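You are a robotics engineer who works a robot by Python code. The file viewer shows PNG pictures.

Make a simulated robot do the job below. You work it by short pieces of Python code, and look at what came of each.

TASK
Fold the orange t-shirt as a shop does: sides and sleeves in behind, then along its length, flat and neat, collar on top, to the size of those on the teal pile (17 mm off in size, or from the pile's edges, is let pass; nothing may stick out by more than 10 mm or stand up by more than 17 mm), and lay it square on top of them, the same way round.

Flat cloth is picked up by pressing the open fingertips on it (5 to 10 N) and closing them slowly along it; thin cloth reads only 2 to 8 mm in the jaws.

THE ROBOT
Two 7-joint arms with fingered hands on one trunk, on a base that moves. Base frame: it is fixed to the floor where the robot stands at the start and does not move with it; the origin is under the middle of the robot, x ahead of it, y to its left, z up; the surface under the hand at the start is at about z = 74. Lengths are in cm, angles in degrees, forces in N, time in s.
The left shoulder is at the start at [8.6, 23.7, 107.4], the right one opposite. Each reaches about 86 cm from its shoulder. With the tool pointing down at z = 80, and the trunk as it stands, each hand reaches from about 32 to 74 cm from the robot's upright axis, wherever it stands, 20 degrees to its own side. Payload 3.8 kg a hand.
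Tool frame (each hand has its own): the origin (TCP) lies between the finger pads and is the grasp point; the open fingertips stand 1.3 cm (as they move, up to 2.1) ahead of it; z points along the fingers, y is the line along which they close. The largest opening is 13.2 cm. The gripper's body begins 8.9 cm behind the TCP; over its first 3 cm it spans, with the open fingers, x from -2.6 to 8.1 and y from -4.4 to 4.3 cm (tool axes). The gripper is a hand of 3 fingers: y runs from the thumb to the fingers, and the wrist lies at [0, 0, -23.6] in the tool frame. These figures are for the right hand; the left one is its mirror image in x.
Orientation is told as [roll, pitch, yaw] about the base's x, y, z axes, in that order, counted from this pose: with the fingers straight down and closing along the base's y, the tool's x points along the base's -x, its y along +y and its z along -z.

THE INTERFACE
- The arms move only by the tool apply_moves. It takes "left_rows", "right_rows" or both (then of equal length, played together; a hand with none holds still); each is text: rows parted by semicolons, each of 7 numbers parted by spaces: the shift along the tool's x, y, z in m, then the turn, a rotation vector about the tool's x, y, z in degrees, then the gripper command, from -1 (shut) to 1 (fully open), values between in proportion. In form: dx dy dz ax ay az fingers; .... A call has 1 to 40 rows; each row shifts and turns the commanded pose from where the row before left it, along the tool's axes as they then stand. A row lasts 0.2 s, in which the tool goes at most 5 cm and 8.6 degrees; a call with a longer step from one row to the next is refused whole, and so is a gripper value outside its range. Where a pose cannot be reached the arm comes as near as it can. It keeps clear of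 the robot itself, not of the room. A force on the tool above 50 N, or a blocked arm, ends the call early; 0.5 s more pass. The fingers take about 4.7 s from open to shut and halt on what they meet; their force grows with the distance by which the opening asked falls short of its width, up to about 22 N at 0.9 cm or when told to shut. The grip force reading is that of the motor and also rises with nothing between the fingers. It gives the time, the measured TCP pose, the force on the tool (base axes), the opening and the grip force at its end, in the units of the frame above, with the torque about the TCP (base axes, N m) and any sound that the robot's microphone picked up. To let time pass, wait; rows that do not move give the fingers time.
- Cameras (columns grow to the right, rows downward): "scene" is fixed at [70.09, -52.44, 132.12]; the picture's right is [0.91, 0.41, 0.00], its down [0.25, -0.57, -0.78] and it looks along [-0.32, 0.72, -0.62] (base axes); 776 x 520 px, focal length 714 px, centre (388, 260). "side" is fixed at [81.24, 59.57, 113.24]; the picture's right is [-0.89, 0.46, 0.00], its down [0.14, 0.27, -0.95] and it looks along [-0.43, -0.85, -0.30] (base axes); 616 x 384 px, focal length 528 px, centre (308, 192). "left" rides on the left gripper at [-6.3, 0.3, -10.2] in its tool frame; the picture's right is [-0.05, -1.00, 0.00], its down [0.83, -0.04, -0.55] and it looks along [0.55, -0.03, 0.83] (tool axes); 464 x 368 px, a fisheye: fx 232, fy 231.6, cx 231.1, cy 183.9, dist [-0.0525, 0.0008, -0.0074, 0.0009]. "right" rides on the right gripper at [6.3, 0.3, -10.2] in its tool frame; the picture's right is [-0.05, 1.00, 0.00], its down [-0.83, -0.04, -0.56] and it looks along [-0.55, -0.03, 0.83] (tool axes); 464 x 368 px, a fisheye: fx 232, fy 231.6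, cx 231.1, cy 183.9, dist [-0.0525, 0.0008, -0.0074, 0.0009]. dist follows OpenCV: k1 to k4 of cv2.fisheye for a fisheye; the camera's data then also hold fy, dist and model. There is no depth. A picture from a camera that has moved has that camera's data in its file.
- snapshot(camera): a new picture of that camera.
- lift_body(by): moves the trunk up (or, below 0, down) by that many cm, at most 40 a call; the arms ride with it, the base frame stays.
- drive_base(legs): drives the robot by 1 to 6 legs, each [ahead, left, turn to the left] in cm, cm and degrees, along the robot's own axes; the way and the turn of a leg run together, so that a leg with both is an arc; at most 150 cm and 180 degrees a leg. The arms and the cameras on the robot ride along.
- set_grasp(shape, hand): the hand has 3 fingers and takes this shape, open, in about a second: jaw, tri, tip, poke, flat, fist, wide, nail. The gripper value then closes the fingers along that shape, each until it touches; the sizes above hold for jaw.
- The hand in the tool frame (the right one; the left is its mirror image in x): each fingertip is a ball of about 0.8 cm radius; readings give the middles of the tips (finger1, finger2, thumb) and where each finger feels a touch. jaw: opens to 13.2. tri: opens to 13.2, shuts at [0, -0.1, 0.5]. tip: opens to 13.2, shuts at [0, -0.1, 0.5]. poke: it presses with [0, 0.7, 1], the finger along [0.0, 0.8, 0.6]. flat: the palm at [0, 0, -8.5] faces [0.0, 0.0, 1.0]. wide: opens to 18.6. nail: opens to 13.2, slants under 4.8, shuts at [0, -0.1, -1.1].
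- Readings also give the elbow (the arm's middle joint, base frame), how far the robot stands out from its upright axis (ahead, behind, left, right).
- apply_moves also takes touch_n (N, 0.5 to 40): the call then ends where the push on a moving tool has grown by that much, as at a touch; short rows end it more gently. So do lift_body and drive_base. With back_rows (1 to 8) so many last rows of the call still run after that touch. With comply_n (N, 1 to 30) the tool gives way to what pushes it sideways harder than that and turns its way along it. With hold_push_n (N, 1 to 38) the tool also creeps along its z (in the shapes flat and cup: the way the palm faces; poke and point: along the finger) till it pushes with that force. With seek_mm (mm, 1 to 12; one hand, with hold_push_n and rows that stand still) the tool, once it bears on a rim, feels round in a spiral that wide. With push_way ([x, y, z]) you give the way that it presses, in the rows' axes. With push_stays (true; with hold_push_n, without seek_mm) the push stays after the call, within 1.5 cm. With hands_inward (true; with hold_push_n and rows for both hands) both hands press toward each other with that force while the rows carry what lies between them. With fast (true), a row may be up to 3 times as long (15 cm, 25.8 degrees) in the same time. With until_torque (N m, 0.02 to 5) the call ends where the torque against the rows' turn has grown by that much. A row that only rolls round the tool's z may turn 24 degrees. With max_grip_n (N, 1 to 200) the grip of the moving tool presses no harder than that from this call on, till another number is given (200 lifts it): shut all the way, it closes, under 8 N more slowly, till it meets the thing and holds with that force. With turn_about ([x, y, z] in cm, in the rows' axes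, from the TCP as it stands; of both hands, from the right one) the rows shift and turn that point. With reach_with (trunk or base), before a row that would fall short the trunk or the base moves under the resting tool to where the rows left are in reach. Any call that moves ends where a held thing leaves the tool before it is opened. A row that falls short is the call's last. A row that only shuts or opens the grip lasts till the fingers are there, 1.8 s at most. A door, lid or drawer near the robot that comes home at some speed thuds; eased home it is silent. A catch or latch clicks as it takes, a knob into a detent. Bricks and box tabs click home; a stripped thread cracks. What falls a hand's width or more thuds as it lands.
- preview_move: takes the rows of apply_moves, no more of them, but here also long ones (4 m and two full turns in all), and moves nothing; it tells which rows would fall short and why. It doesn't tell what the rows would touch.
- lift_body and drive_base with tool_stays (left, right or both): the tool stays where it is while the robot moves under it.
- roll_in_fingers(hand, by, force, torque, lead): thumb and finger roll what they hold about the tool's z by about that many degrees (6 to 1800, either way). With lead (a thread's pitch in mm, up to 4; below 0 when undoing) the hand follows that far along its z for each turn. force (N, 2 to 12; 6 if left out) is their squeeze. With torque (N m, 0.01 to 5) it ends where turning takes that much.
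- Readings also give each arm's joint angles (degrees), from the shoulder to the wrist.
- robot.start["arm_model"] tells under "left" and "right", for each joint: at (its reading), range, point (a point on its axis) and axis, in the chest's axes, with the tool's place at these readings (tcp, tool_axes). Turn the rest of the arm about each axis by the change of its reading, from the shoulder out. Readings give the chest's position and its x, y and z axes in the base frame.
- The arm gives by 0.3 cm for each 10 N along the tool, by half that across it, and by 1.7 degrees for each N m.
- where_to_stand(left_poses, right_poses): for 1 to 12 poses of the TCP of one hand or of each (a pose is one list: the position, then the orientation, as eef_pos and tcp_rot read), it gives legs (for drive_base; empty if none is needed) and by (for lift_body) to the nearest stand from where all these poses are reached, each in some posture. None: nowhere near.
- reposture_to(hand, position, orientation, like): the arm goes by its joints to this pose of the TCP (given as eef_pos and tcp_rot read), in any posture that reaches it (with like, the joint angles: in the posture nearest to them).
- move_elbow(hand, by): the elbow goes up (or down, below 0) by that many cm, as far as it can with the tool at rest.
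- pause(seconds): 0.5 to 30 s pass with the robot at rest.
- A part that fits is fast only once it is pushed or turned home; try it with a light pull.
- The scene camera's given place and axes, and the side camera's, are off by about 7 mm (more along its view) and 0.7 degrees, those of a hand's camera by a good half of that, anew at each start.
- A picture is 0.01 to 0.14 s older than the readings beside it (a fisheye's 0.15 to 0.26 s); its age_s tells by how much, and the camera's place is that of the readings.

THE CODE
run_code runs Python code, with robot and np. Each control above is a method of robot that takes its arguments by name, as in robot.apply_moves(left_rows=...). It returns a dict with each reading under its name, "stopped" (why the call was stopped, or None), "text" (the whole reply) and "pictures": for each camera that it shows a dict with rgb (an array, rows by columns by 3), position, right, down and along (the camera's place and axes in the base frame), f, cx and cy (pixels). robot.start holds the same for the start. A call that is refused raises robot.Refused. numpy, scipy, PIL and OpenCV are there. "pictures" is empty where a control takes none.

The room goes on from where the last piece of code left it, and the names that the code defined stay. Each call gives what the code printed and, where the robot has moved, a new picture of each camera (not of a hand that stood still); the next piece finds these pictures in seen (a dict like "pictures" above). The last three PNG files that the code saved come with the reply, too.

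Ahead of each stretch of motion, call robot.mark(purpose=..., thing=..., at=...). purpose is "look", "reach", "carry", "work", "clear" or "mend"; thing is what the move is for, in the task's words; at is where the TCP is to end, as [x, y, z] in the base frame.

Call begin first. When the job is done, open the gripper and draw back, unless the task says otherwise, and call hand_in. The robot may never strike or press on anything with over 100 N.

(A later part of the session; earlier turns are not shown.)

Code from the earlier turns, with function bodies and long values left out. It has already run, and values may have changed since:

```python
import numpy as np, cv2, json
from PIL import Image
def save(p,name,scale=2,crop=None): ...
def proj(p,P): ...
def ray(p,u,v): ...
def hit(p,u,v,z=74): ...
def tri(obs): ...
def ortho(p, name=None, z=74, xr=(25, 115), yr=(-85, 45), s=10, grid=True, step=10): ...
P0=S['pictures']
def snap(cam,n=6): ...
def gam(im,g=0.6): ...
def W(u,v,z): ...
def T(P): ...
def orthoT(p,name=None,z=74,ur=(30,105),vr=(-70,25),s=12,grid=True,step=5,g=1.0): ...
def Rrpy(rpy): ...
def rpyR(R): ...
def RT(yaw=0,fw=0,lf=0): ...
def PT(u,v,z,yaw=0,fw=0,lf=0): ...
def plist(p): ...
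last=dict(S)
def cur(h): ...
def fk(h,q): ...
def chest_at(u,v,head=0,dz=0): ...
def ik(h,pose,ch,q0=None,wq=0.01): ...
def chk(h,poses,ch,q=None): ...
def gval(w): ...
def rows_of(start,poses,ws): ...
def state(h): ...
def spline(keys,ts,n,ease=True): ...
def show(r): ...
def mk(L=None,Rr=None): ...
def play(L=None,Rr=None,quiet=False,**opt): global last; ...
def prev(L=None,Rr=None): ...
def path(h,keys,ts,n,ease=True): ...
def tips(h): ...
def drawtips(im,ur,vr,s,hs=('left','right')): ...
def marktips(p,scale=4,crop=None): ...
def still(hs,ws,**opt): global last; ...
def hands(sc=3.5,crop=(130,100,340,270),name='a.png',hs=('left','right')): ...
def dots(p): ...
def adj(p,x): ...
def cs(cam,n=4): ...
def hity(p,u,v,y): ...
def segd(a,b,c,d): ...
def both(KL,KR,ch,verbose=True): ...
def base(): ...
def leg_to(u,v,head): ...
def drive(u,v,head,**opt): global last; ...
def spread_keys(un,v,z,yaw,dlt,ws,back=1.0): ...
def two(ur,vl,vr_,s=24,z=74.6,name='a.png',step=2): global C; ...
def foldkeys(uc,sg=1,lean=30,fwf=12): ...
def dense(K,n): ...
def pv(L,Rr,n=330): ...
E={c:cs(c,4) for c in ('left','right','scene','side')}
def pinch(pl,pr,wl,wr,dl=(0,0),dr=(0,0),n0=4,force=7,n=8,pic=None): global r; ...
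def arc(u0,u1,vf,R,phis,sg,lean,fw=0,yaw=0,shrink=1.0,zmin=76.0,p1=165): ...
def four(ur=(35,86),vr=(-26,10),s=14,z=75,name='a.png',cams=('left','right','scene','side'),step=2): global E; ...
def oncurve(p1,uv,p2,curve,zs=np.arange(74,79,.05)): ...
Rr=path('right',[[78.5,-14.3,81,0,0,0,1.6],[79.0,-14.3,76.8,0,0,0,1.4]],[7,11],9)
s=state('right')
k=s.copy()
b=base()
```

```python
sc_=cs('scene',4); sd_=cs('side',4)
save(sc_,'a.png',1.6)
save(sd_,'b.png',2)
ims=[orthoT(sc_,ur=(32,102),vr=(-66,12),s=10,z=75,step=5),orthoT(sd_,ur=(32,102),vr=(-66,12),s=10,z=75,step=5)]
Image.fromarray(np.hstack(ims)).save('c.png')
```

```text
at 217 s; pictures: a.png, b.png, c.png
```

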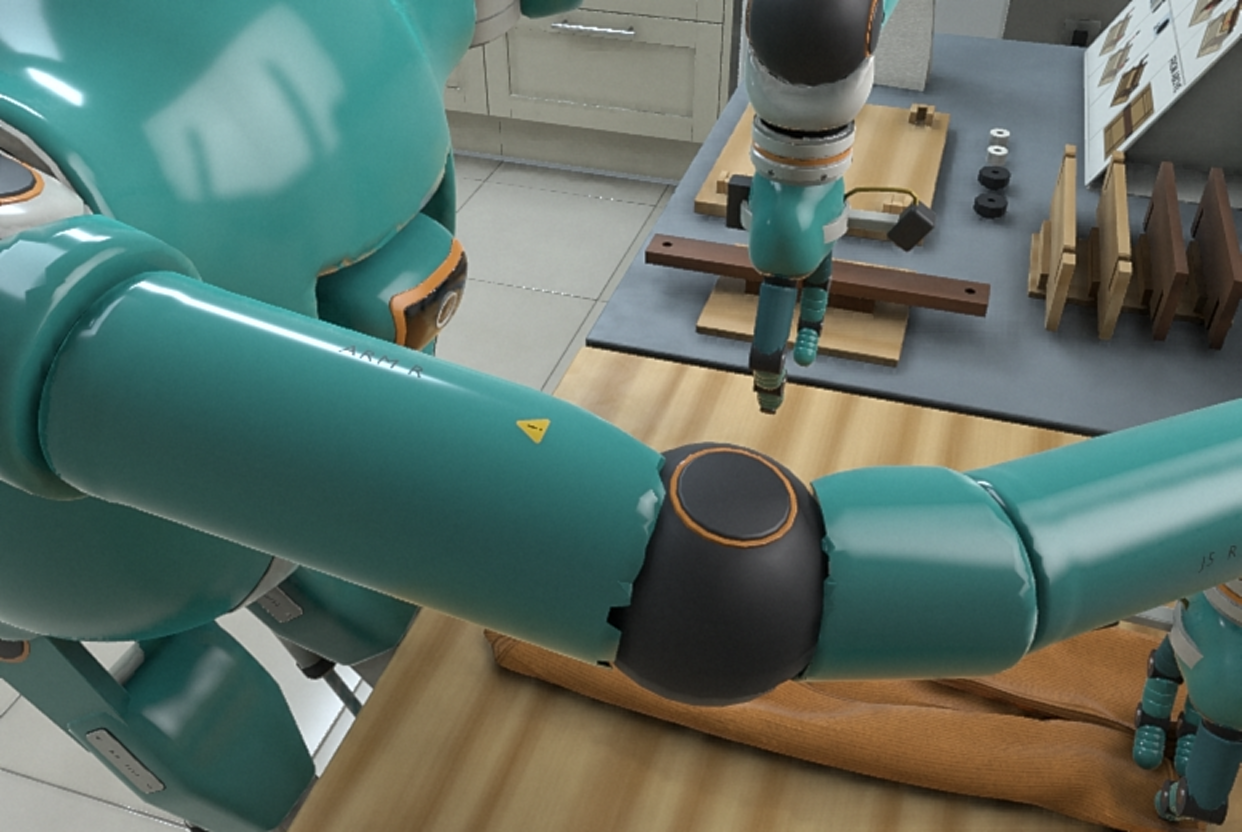

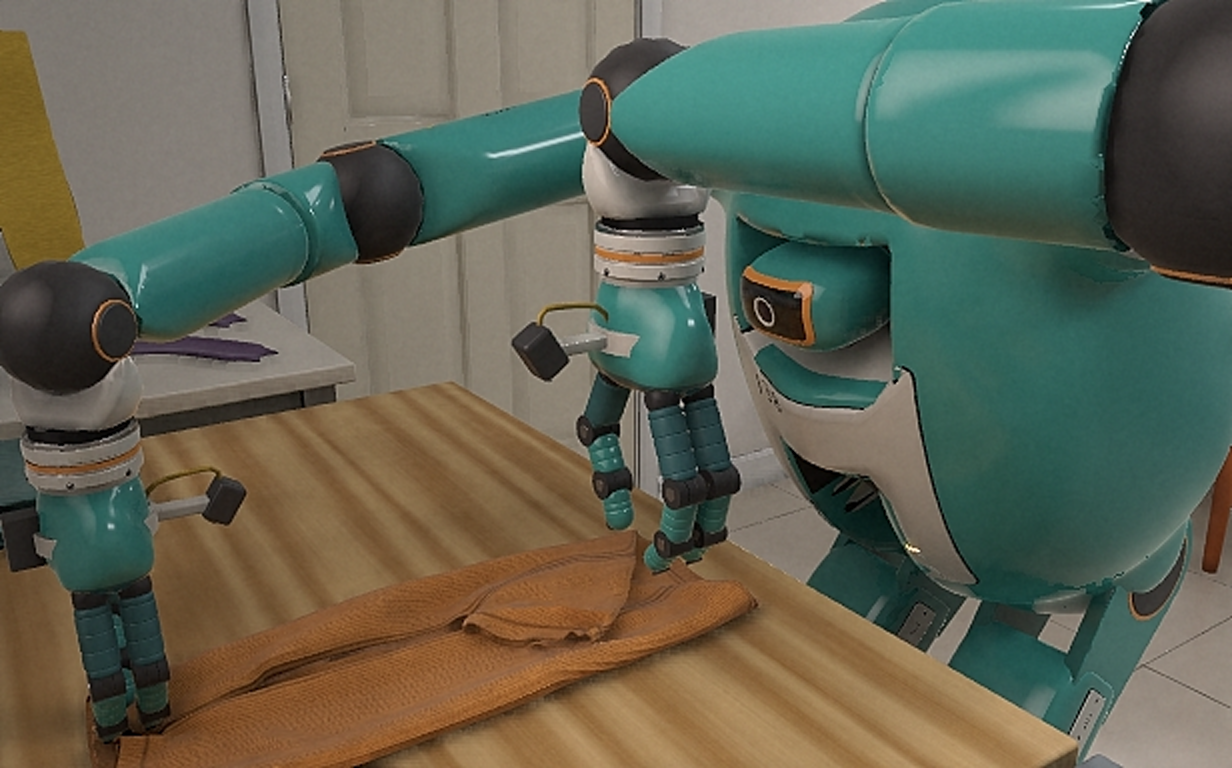

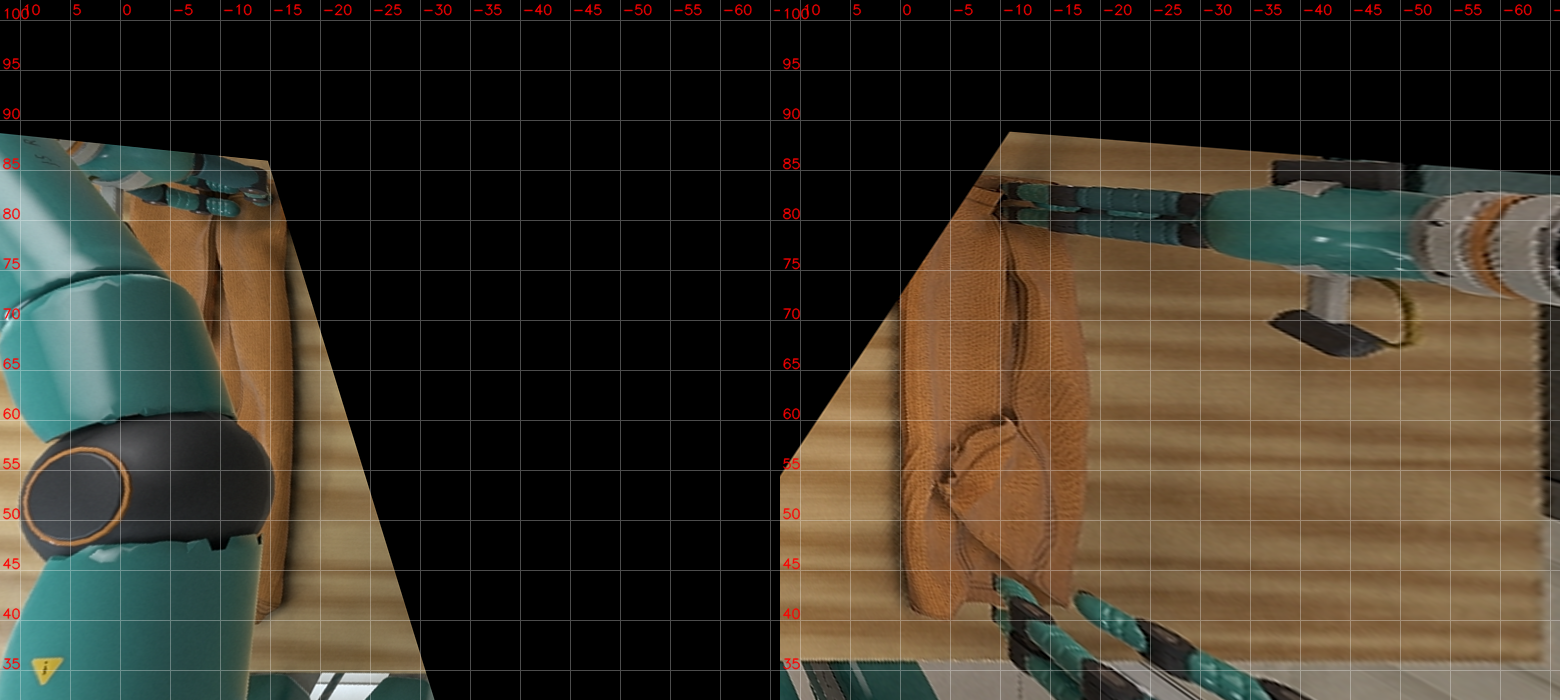

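```python
L=path('left',[[55.3,3.6,87,4,0,0,4],[59.5,0.5,84,55,0,0,3.5],[62.5,-1.7,80,90,0,0,3],[62.5,-1.7,77.0,90,0,0,3]],[.2,.55,.85,1],20)
Rr=path('right',[[81.1,-12.6,79.5,-2,0,0,1.6],[71,-14.8,83,-52,0,0,2.5],[62.9,-15.7,80,-90,0,0,3],[62.5,-15.7,77.0,-90,0,0,3]],[.2,.55,.85,1],20)
print(np.round(Rr,1)); print(np.round(L[:,3],1))
t=pv(L,Rr)
print(robot.start['arm_model']['right'].keys() if isinstance(robot.start['arm_model']['right'],dict) else None)
print(last['text'])
```

```text
[[ 81.3 -12.5  75.9   0.3  -0.4   0.6   1.4]
 [ 81.3 -12.5  76.7   0.1  -0.3   0.5   1.4]
 [ 81.2 -12.6  77.8  -0.3  -0.1   0.2   1.5]
 [ 81.2 -12.6  78.8  -1.2  -0.    0.    1.5]
 [ 81.  -12.6  79.7  -2.4   0.    0.    1.6]
 [ 80.3 -12.8  80.5  -6.7   0.    0.    1.7]
 [ 78.8 -13.2  81.3 -14.3   0.    0.    1.9]
 [ 76.8 -13.6  82.  -23.9   0.    0.    2.1]
 [ 74.7 -14.1  82.5 -34.4   0.    0.    2.2]
 [ 72.6 -14.5  82.9 -44.5   0.    0.    2.4]
 [ 70.8 -14.8  83.  -53.    0.    0.    2.5]
 [ 69.  -15.1  82.8 -61.9   0.    0.    2.6]
 [ 67.  -15.3  82.3 -71.5   0.    0.    2.8]
 [ 65.2 -15.5  81.7 -80.4   0.    0.    2.9]
 [ 63.7 -15.6  80.9 -87.    0.    0.    3. ]
 [ 62.9 -15.7  80.1 -90.    0.    0.    3. ]
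 [ 62.7 -15.7  79.2 -90.    0.    0.    3. ]
 [ 62.5 -15.7  78.1 -90.    0.    0.    3. ]
 [ 62.5 -15.7  77.3 -90.    0.    0.    3. ]
 [ 62.5 -15.7  77.  -90.    0.    0.    3. ]]
[-0.4 -0.1  0.9  2.5  4.6  9.6 17.6 27.3 37.8 47.7 56.  64.3 73.2 81.3 87.3 90.  90.  90.  90.  90. ]
   every row is in reach
dict_keys(['at', 'range', 'point', 'axis', 'slides', 'tcp', 'tool_axes'])
clock: 216.9
left_eef_pos: [54.17, 10.05, 86.96]
left_tcp_rot: [-0.1, -0.4, 6.0]
left_force: [0.0, 0.2, 0.1]
left_torque: [-0.03, 0.0, 0.0]
left_gripper_width: 4.02
left_grip_force: 0.1
left_shape: jaw
left_fingertips: [[-1.21, 2.82, 0.55], [1.18, 2.8, 0.49], [0.04, -3.01, 0.38]]
left_joint angles: [109.5, 63.2, -71.1, 131.5, -84.7, 88.1, 3.5]
left_elbow: [49.79, 39.71, 111.2]
right_eef_pos: [82.19, -3.4, 75.58]
right_tcp_rot: [0.7, 0.4, 6.7]
right_force: [-1.9, -2.1, 7.9]
right_torque: [0.12, 0.12, 0.03]
right_gripper_width: 1.38
right_grip_force: 0.1
right_shape: jaw
right_fingertips: [[1.23, 1.48, 0.48], [-1.23, 1.55, 0.54], [-0.02, -1.61, 0.39]]
right_joint angles: [103.5, 26.8, -68.4, 49.1, 80.0, -85.6, -47.4]
right_elbow: [60.9, -24.2, 101.89]
right joints allow a turn about the tool's z of: [220.0, -120.0]
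trunk travel left (down, up): [-37.6, 10.6]
robot x, y, heading: [18.48, -4.54, 5.7]
stands out: [69.0, 28.0, 47.0, 31.0]
chest position: [22.25, -4.31, 107.51]
chest axes: [[0.8895, 0.0869, -0.4486], [-0.0972, 0.9953, 0.0001], [0.4465, 0.0435, 0.8937]]
stops so far: 1
at 217 s; pictures: scene, side
```

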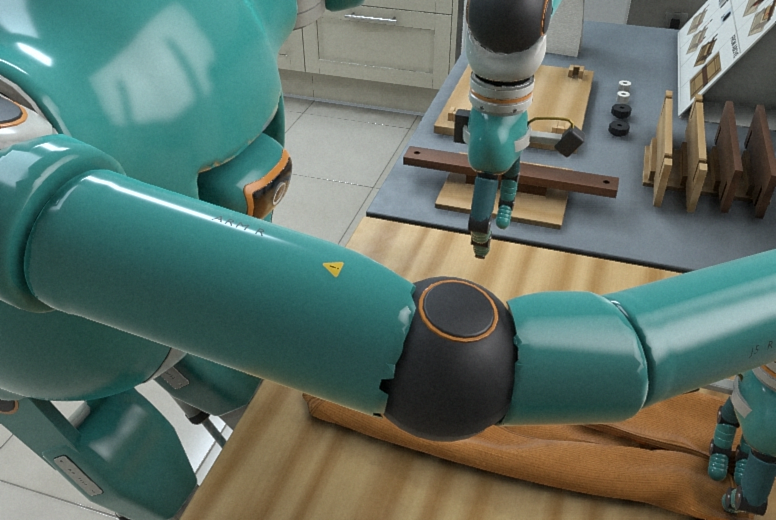

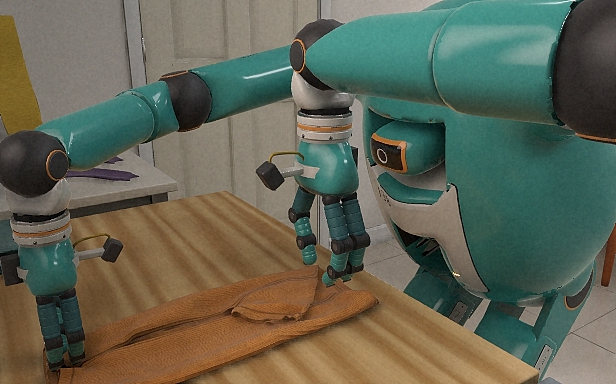

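```python
robot.mark(purpose='work',thing='orange t-shirt',at=[float(x) for x in W(62.5,-15.7,75.6)])
play(L[:14],Rr[:14],quiet=True)
P0={c:cs(c,4) for c in ('scene','side','left','right')}
play(L[14:],Rr[14:],quiet=True)
r=still(['left','right'],[3]*8,hold_push_n=7)
P1={c:cs(c,4) for c in ('scene','side','left','right')}
save(P0['side'],'a.png',3,(0,200,430,384))
save(P1['side'],'b.png',3,(0,200,430,384))
```

```text
Traceback (most recent call last):
  File "code77", line 2, in <module>
    play(L[:14],Rr[:14],quiet=True)
    ~~~~^^^^^^^^^^^^^^^^^^^^^^^^^^^
  File "code6", line 38, in play
    r=robot.apply_moves(**mk(L,Rr),**opt); last=r
Refused: row 8 steps farther than a row can; nothing moved
at 217 s; pictures: scene, side
```

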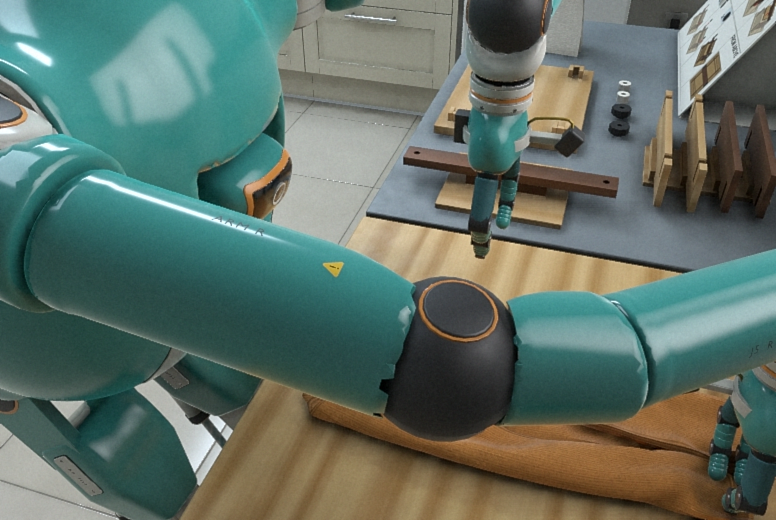

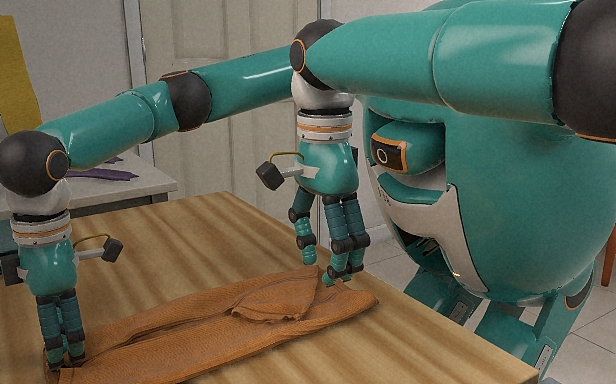

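```python
L=path('left',[[55.3,3.6,87,8,0,0,4],[59.5,0.5,84,55,0,0,3.5],[62.5,-1.7,80,90,0,0,3],[62.5,-1.7,77.0,90,0,0,3]],[.17,.55,.87,1],24)
Rr=path('right',[[81.1,-12.6,79.5,-3,0,0,1.6],[71,-14.8,83,-53,0,0,2.5],[62.9,-15.7,80,-90,0,0,3],[62.5,-15.7,77.0,-90,0,0,3]],[.17,.55,.87,1],24)
print(np.abs(np.diff(L[:,3])).max(),np.abs(np.diff(Rr[:,3])).max())
robot.mark(purpose='work',thing='orange t-shirt',at=[float(x) for x in W(62.5,-15.7,75.6)])
play(L,Rr,quiet=True)
P0={c:cs(c,4) for c in ('scene','side','left','right')}
r=still(['left','right'],[3]*8,hold_push_n=7)
P1={c:cs(c,4) for c in ('scene','side','left','right')}
save(P0['side'],'a.png',3,(0,200,430,384))
save(P1['side'],'b.png',3,(0,200,430,384))
```

```text
6.750998674557152 7.655635481413647
t 224.2 stopped None
  left [62.5 -1.7 75.6 90.  -0.1 -0.1] w 3.12 gf 5.0 F [-0.5, 0.3, 6.1] q [103, 48, -81, 108, -98, 80, 85]
  right [ 62.5 -15.6  75.8 -89.9   0.5  -0.4] w 3.09 gf 0.1 F [-0.3, -1.7, 7.0] q [89, 48, -64, 110, 74, -93, 79]
   > stops so far: 1
at 224 s; pictures: scene, right, left, side, a.png, b.png
```

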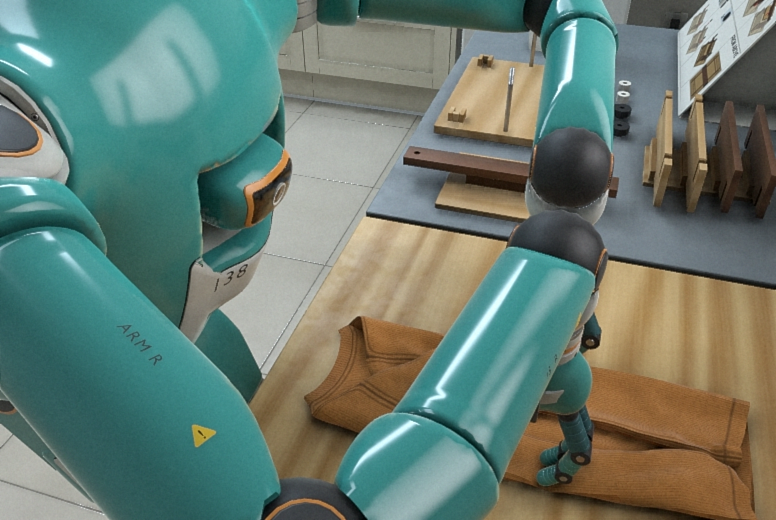

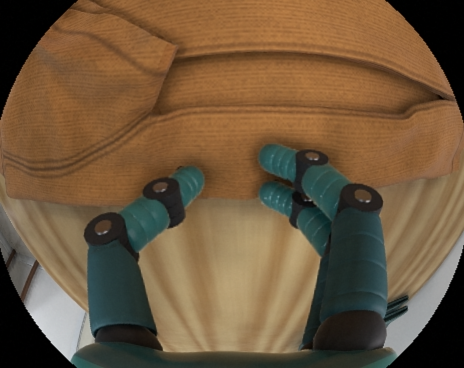

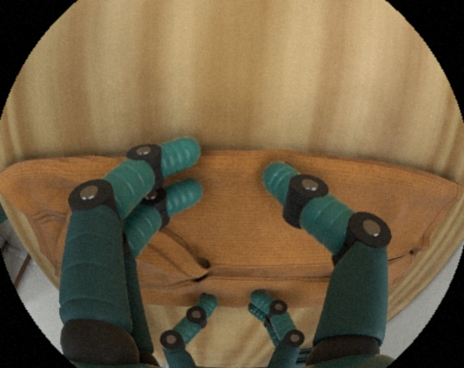

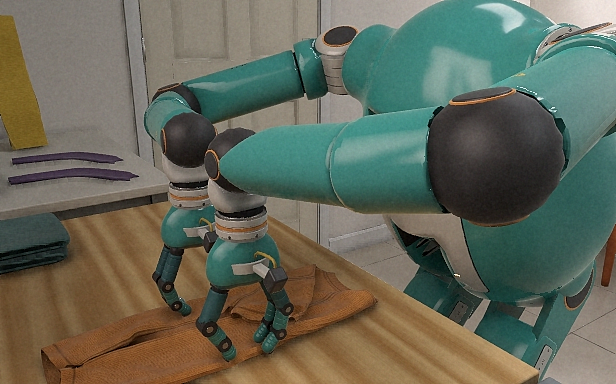

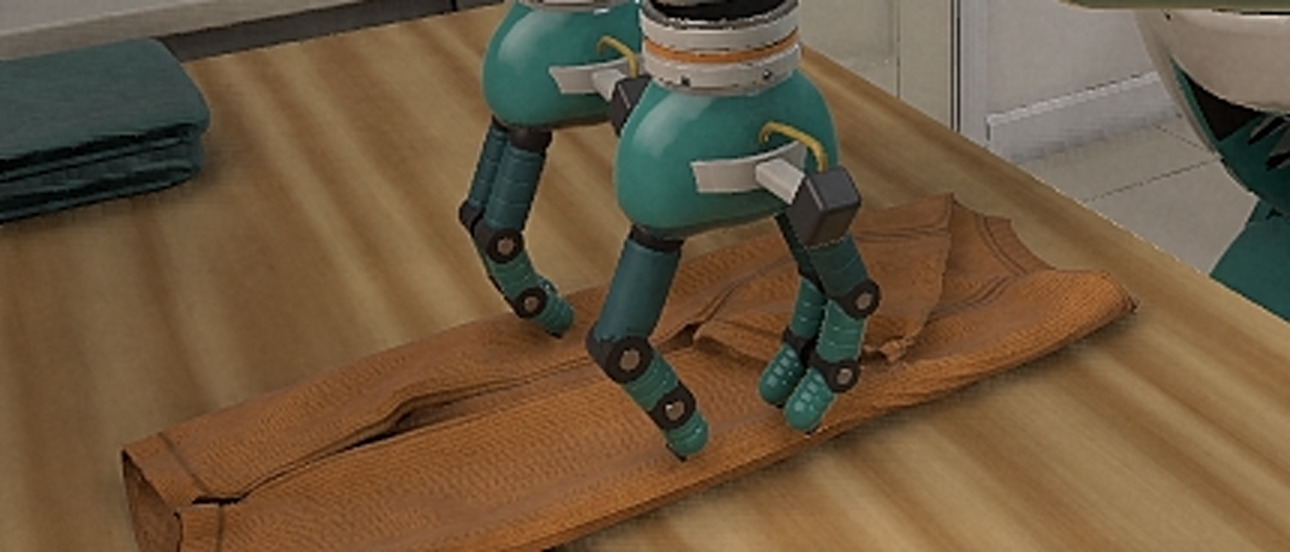

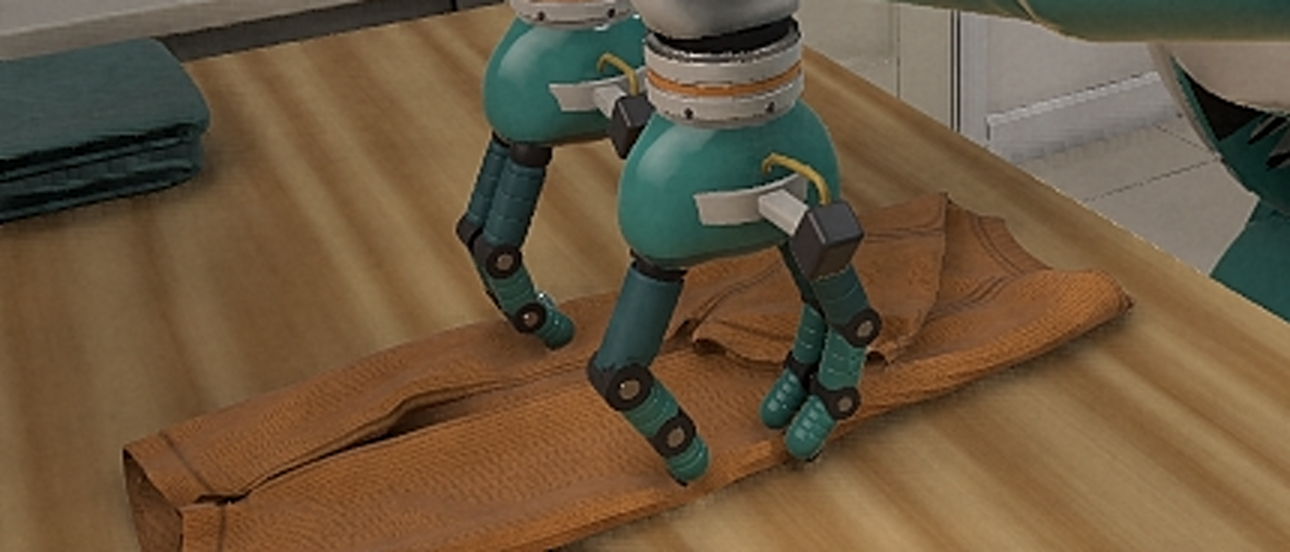

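```python
robot.mark(purpose='reach',thing='orange t-shirt shoulders',at=[float(x) for x in W(43,-14.9,77)])
L=path('left',[[62.3,-1.8,79.5,90,0,0,3.3],[59.5,-2.0,85,90,0,0,3.8]],[.45,1],6)
Rr=path('right',[[62.3,-15.5,79.5,-90,0,0,3.3],[59.5,-15.0,85,-90,0,0,3.8]],[.45,1],6)
play(L,Rr,quiet=True)
P2={c:cs(c,4) for c in ('scene','side','left','right')}
drive(10,-7.0,-0.7)
P3={c:cs(c,4) for c in ('scene','side','left','right')}
save(P3['side'],'b.png',3,(0,200,430,384))
four(ur=(34,88),vr=(-22,5),s=14,z=75.3)
```

```text
leg [-7.9 -0.5  0. ]
t 227.3 stopped None
  left [51.6 -2.4 84.8 90.1 -0.1 -0. ] w 3.93 gf 0.1 F [-0.3, 0.0, -0.4] q [111, 51, -75, 116, -88, 87, 91]
  right [ 51.6 -15.5  84.7 -90.3  -0.1  -0.3] w 3.84 gf 0.1 F [-0.3, -0.2, -1.0] q [97, 50, -59, 118, 86, -100, 87]
   > stops so far: 1
  base [ 9.56 -7.18 -0.8 ] chest [ 13.71  -7.2  107.59]
at 227 s; pictures: scene, right, left, side, b.png, a.png
```

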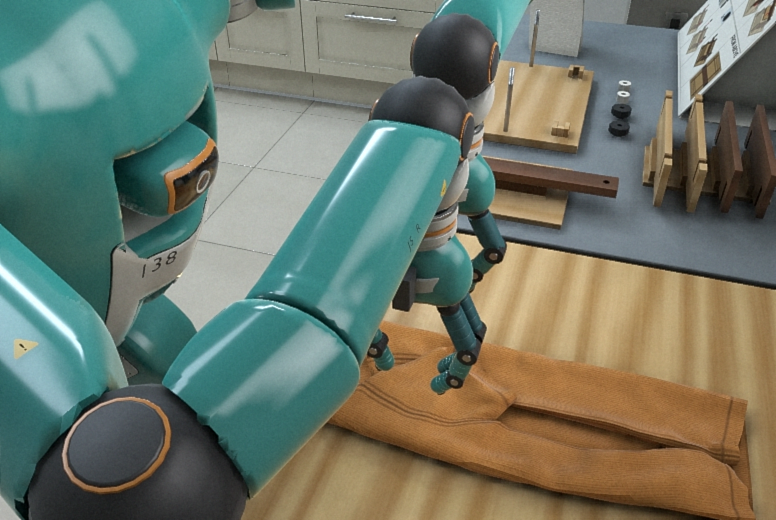

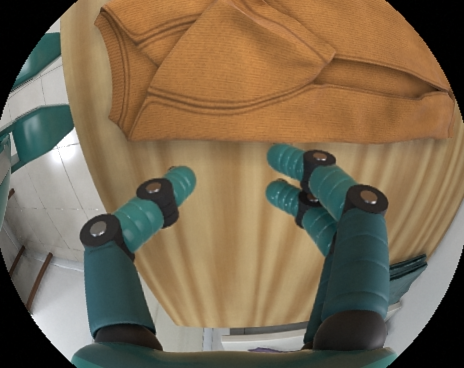

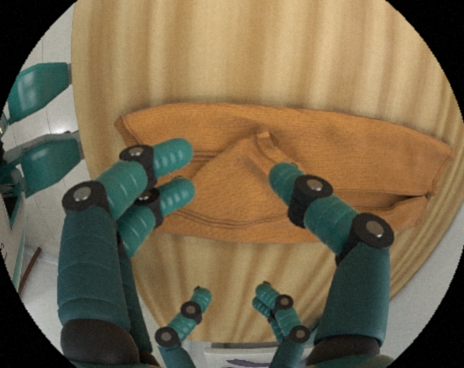

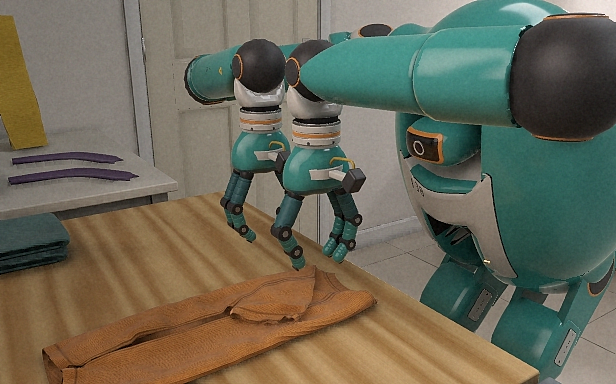

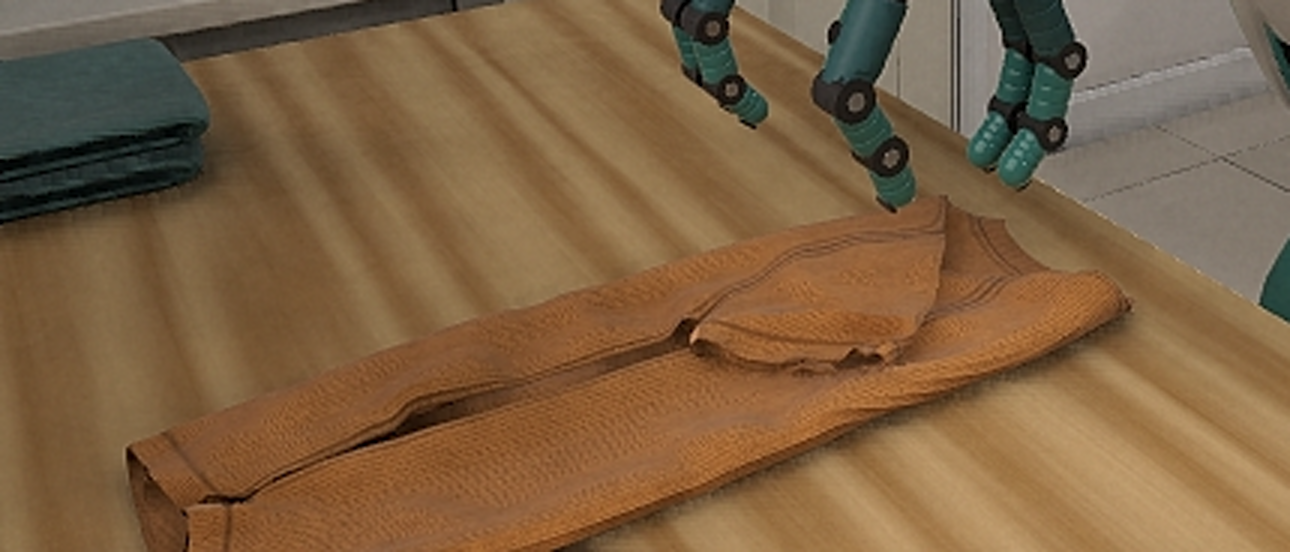

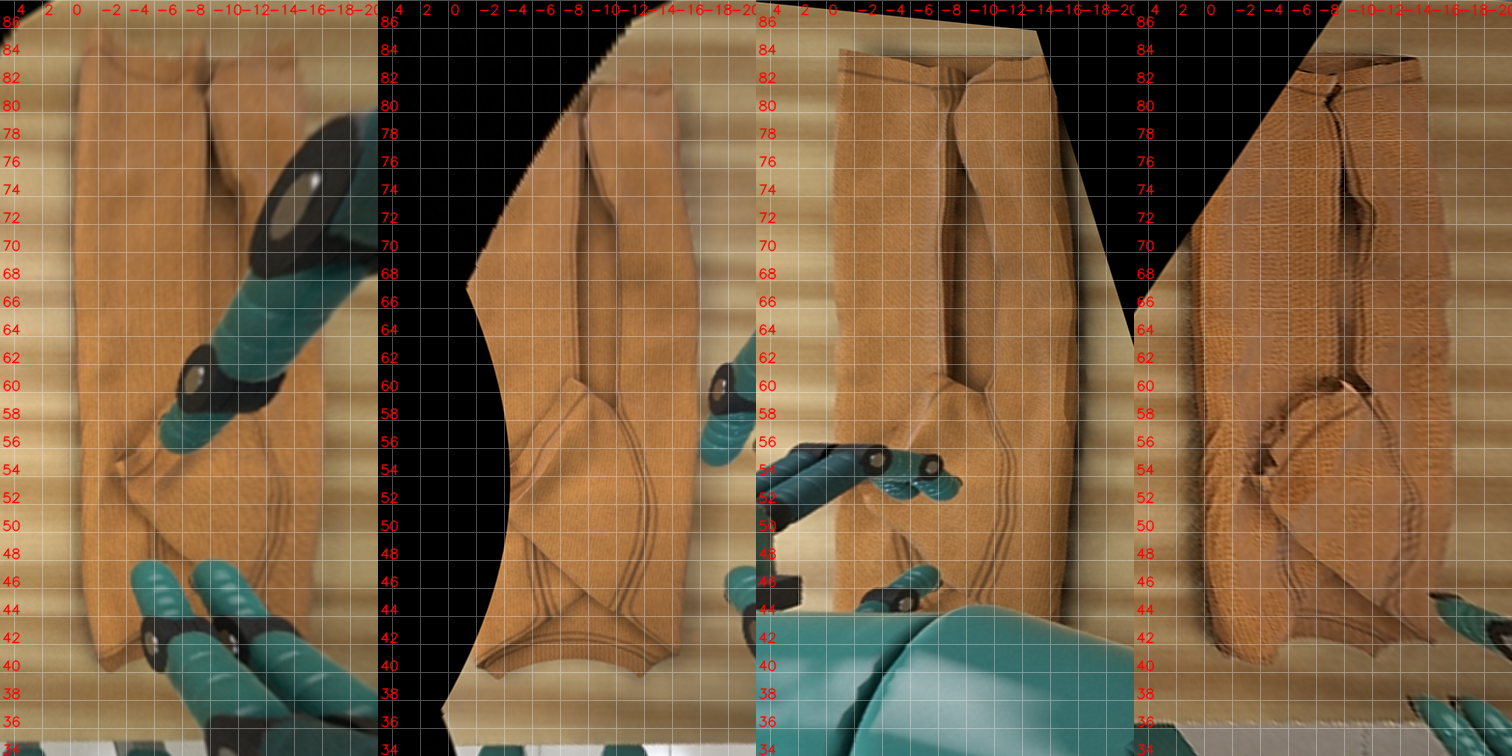

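```python
ims=[orthoT(E['left'],ur=(37,52),vr=(-19,3),s=32,z=75.2,step=1),orthoT(E['right'],ur=(37,52),vr=(-19,3),s=32,z=75.2,step=1)]
ims2=[orthoT(P1['scene'],ur=(37,52),vr=(-19,3),s=32,z=75.2,step=1),orthoT(E['side'],ur=(37,52),vr=(-19,3),s=32,z=75.2,step=1)]
Image.fromarray(np.vstack([np.hstack(ims),np.hstack(ims2)])).save('a.png')
ims=[orthoT(P2['left'],ur=(74,89),vr=(-19,3),s=32,z=75.2,step=1),orthoT(P2['right'],ur=(74,89),vr=(-19,3),s=32,z=75.2,step=1)]
ims2=[orthoT(E['scene'],ur=(74,89),vr=(-19,3),s=32,z=75.2,step=1),orthoT(E['side'],ur=(74,89),vr=(-19,3),s=32,z=75.2,step=1)]
Image.fromarray(np.vstack([np.hstack(ims),np.hstack(ims2)])).save('b.png')
```

```text
at 227 s; pictures: a.png, b.png
```

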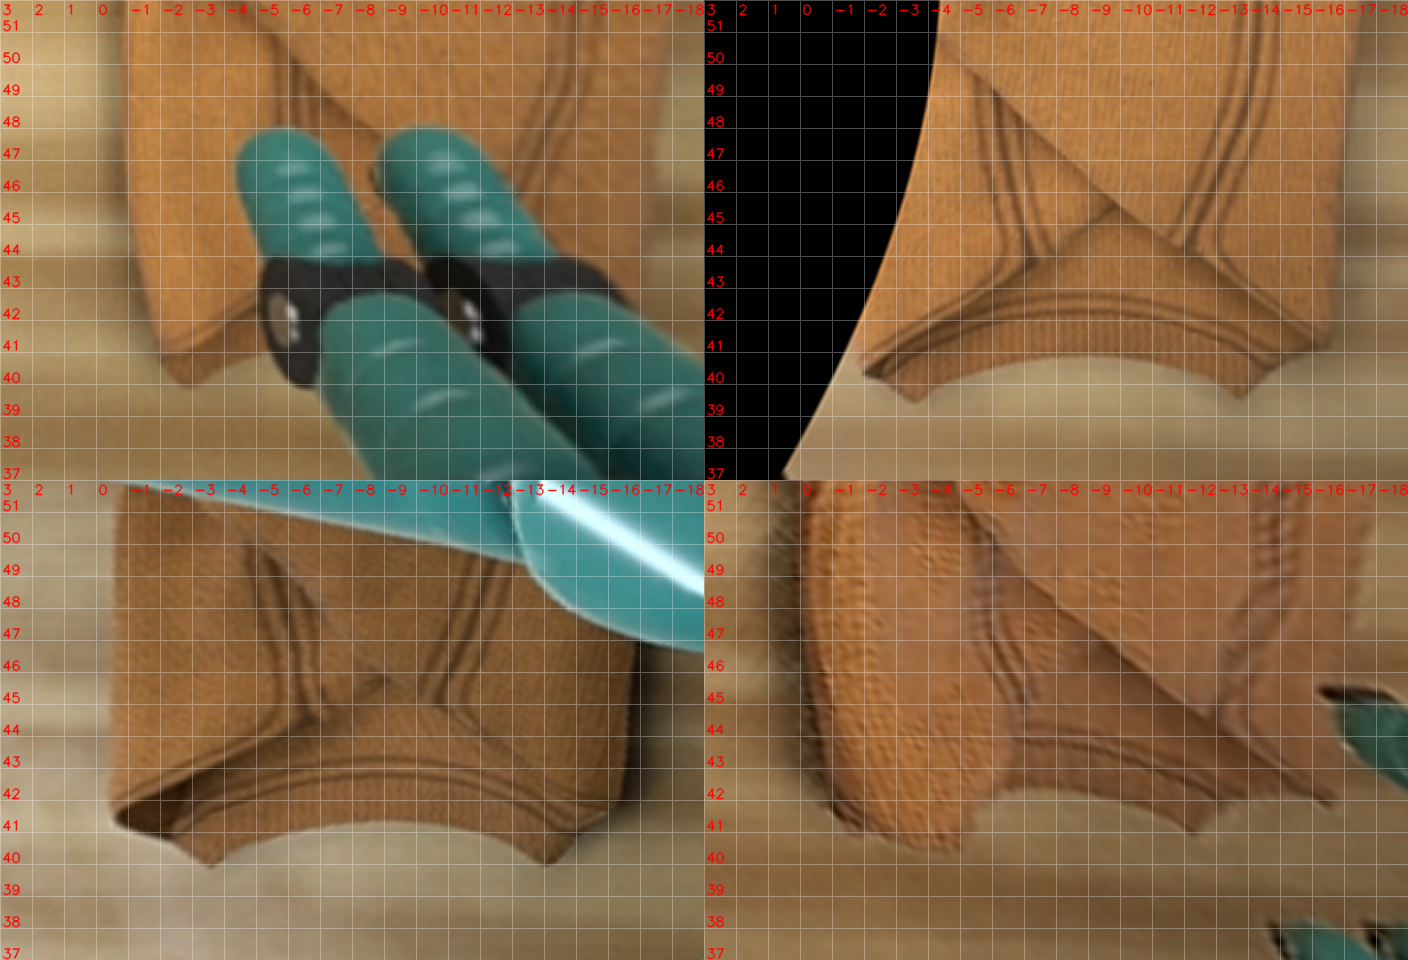

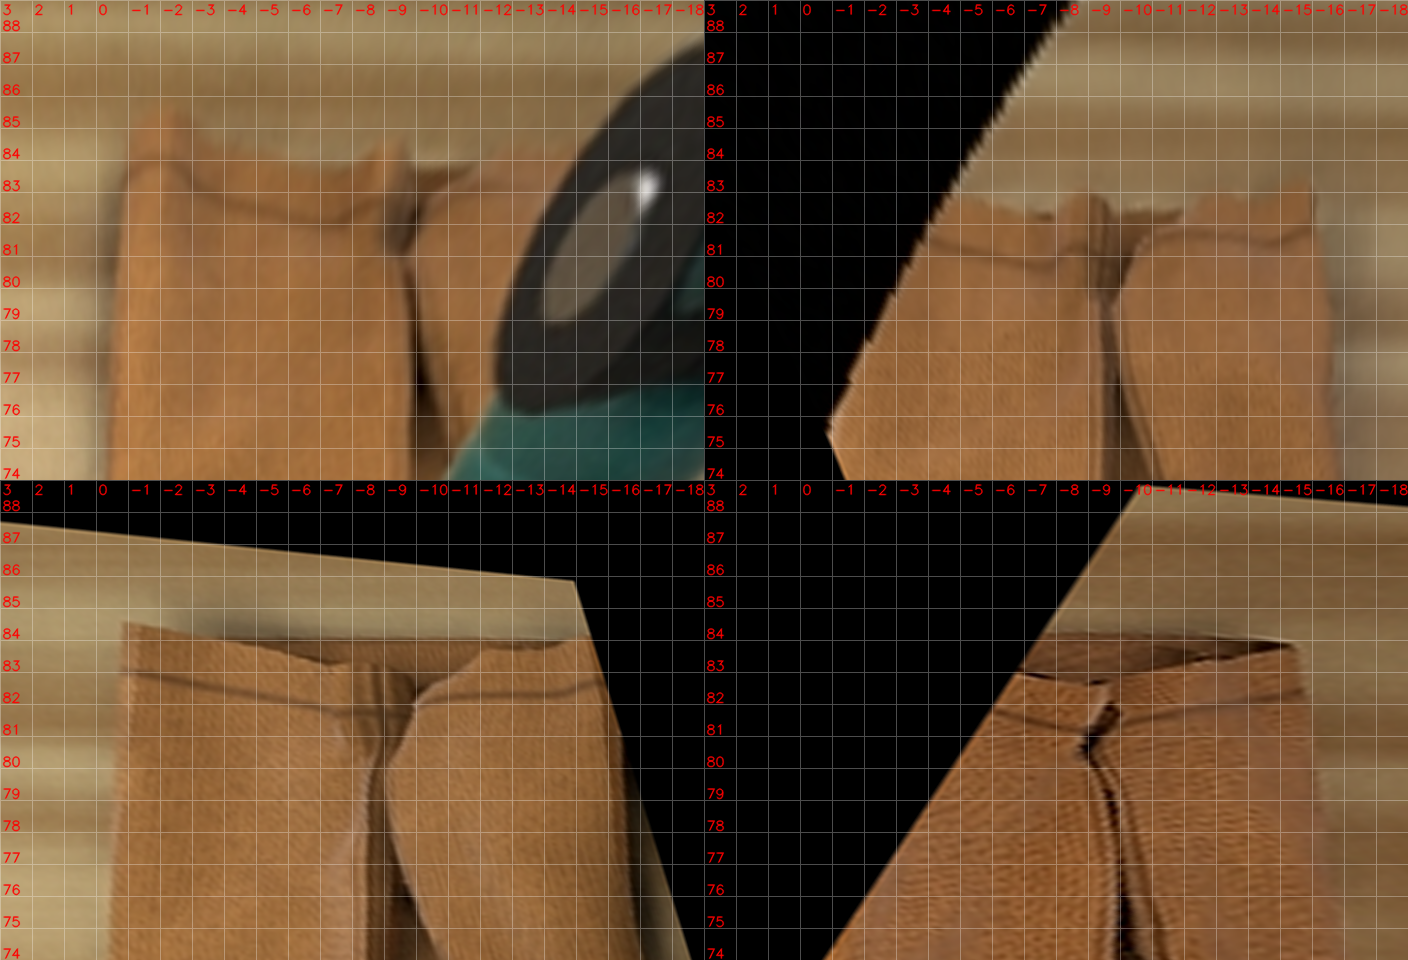

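```python
L=path('left',[[45.5,-2.6,80.5,90,0,0,3.7],[43.95,-2.6,77.0,90,0,0,3.7]],[.62,1],8)
Rr=path('right',[[45.5,-14.7,80.5,-90,0,0,3.7],[43.95,-14.65,77.0,-90,0,0,3.7]],[.62,1],8)
def foldarc(u0,u1,z0,z1,H,v0,v1,yaw,fw1,phis):
    K=[]
    for ph in phis:
        a=np.radians(ph); f=(1-np.cos(a))/2
        K.append([u0+(u1-u0)*f, v0+(v1-v0)*min(1,f*1.6), z0+(z1-z0)*f+H*np.sin(a), yaw, fw1*f**2,0,0])
    return np.array(K)
ph=np.linspace(0,180,19)[1:]
AL=foldarc(45.8,79.5,75.8,78.2,11.5,-2.6,-2.0,90,10,ph); AR=foldarc(45.8,79.5,75.8,78.2,11.5,-14.65,-14.25,-90,10,ph)
pl=L[-1].copy(); pl[2]=75.7; pr=Rr[-1].copy(); pr[2]=75.7
t=pv(np.vstack([L,pl,AL]),np.vstack([Rr,pr,AR]))
print(np.round(AL,1))
```

```text
every row is in reach
[[46.1 -2.6 77.8 90.   0.   0.   0. ]
 [46.8 -2.6 79.8 90.   0.   0.   0. ]
 [48.1 -2.5 81.7 90.   0.   0.   0. ]
 [49.7 -2.5 83.5 90.   0.1  0.   0. ]
 [51.8 -2.4 85.  90.   0.3  0.   0. ]
 [54.2 -2.4 86.4 90.   0.6  0.   0. ]
 [56.9 -2.3 87.4 90.   1.1  0.   0. ]
 [59.7 -2.2 88.1 90.   1.7  0.   0. ]
 [62.6 -2.1 88.5 90.   2.5  0.   0. ]
 [65.6 -2.  88.5 90.   3.4  0.   0. ]
 [68.4 -2.  88.2 90.   4.5  0.   0. ]
 [71.1 -2.  87.6 90.   5.6  0.   0. ]
 [73.5 -2.  86.6 90.   6.7  0.   0. ]
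 [75.6 -2.  85.3 90.   7.8  0.   0. ]
 [77.2 -2.  83.8 90.   8.7  0.   0. ]
 [78.5 -2.  82.1 90.   9.4  0.   0. ]
 [79.2 -2.  80.2 90.   9.8  0.   0. ]
 [79.5 -2.  78.2 90.  10.   0.   0. ]]
at 227 s; pictures: scene, side
```

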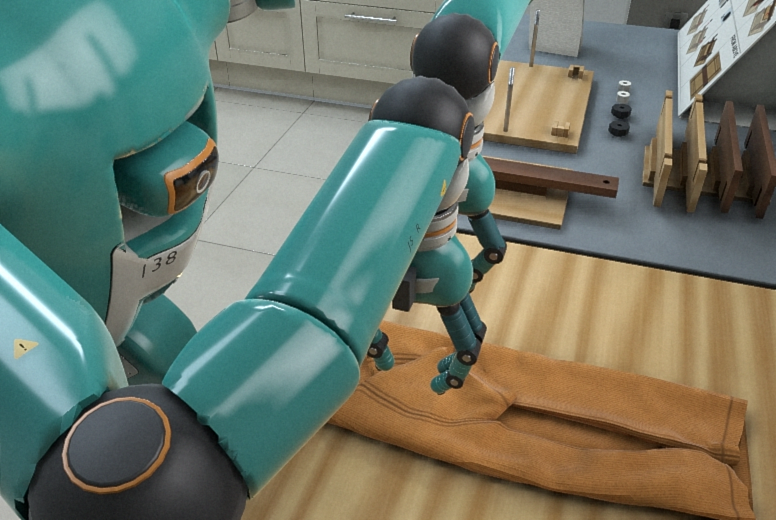

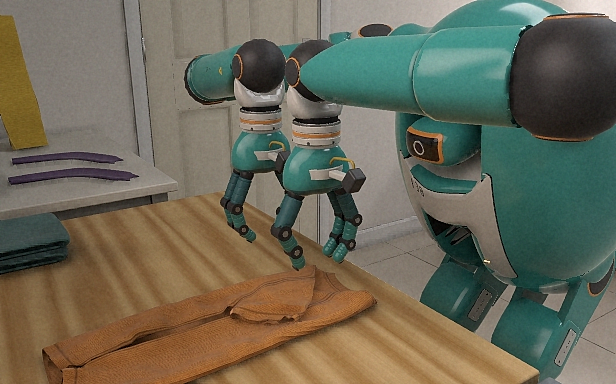

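```python
L=path('left',[[45.5,-2.6,81,90,0,0,3.7],[43.95,-2.6,78.0,90,0,0,3.7]],[.62,1],7)
Rr=path('right',[[45.5,-14.7,81,-90,0,0,3.7],[43.95,-14.65,78.0,-90,0,0,3.7]],[.62,1],7)
play(L,Rr)
two((37,52),(-10,4),(-21,-7),s=44,z=75.4,step=1)
```

```text
t 229.2 stopped None
  left [44.  -2.6 78.  90.1 -0.1 -0. ] w 3.78 gf 0.1 F [-0.4, -0.1, -0.1] q [104, 47, -81, 129, -100, 84, 106]
  right [ 43.9 -14.6  78.  -89.9  -0.1  -0.2] w 3.84 gf 0.0 F [-0.3, -0.4, -1.1] q [89, 47, -66, 131, 76, -97, 100]
   > stops so far: 1
at 229 s; pictures: scene, right, left, side, a.png
```

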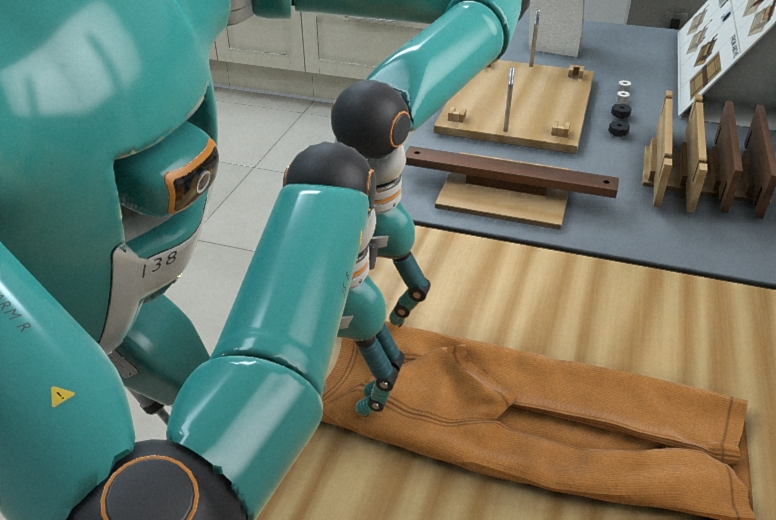

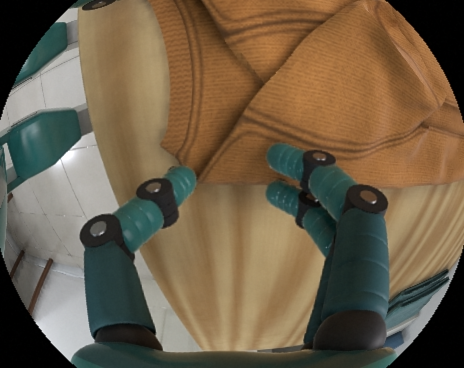

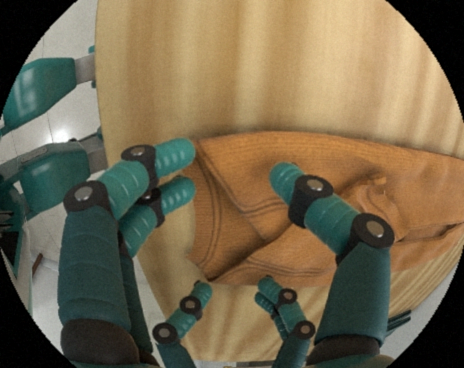

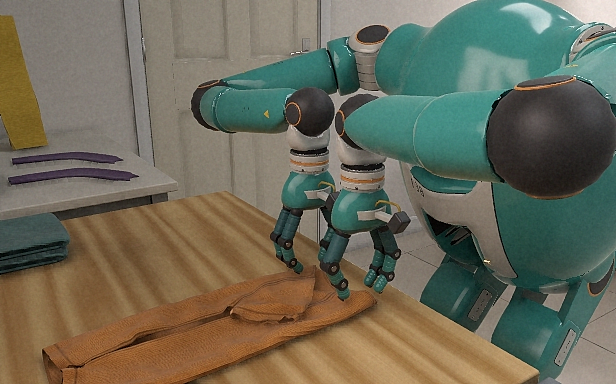

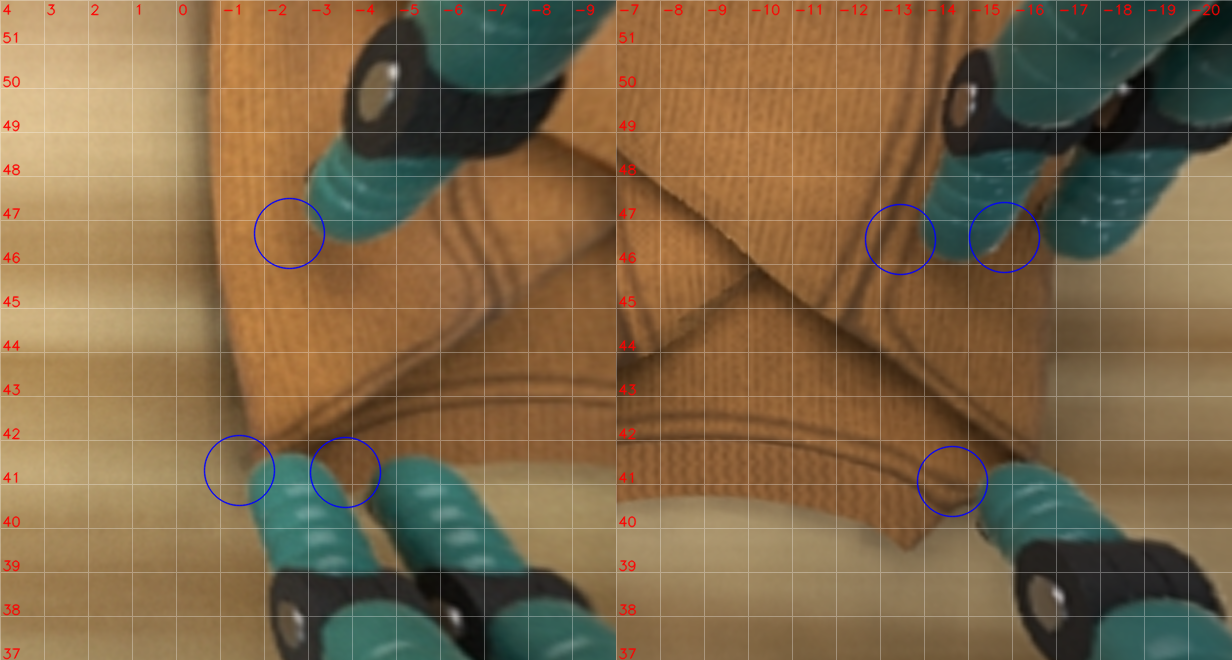

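```python
ok=pinch([44.4,-2.8,76.4,90,0,0],[44.15,-14.7,76.4,-90,0,0],3.7,3.7,dl=(1.7,0),dr=(1.7,0),n0=3,force=7,n=9)
print(ok)
```

```text
t 231.5 stopped None
  left [44.4 -2.8 75.6 90.2  0.3  0. ] w 3.72 gf 0.1 F [0.1, 1.3, 7.4] q [101, 46, -82, 127, -104, 83, 105]
  right [ 44.2 -14.6  75.8 -90.    0.7   0.5] w 3.84 gf 0.1 F [0.7, -0.9, 7.5] q [87, 47, -68, 130, 71, -95, 98]
   > stops so far: 1
t 234.0 stopped None
  left [46.  -2.9 75.4 90.  -0.2 -0. ] w 0.9 gf 21.8 F [-2.6, -0.3, 8.0] q [101, 46, -82, 124, -103, 82, 101]
  right [ 45.8 -14.6  75.6 -89.9   0.2   0.6] w 0.9 gf 22.4 F [-2.3, 0.6, 7.2] q [87, 47, -67, 126, 72, -94, 95]
   > stops so far: 1
True
at 234 s; pictures: scene, right, left, side, a.png
```

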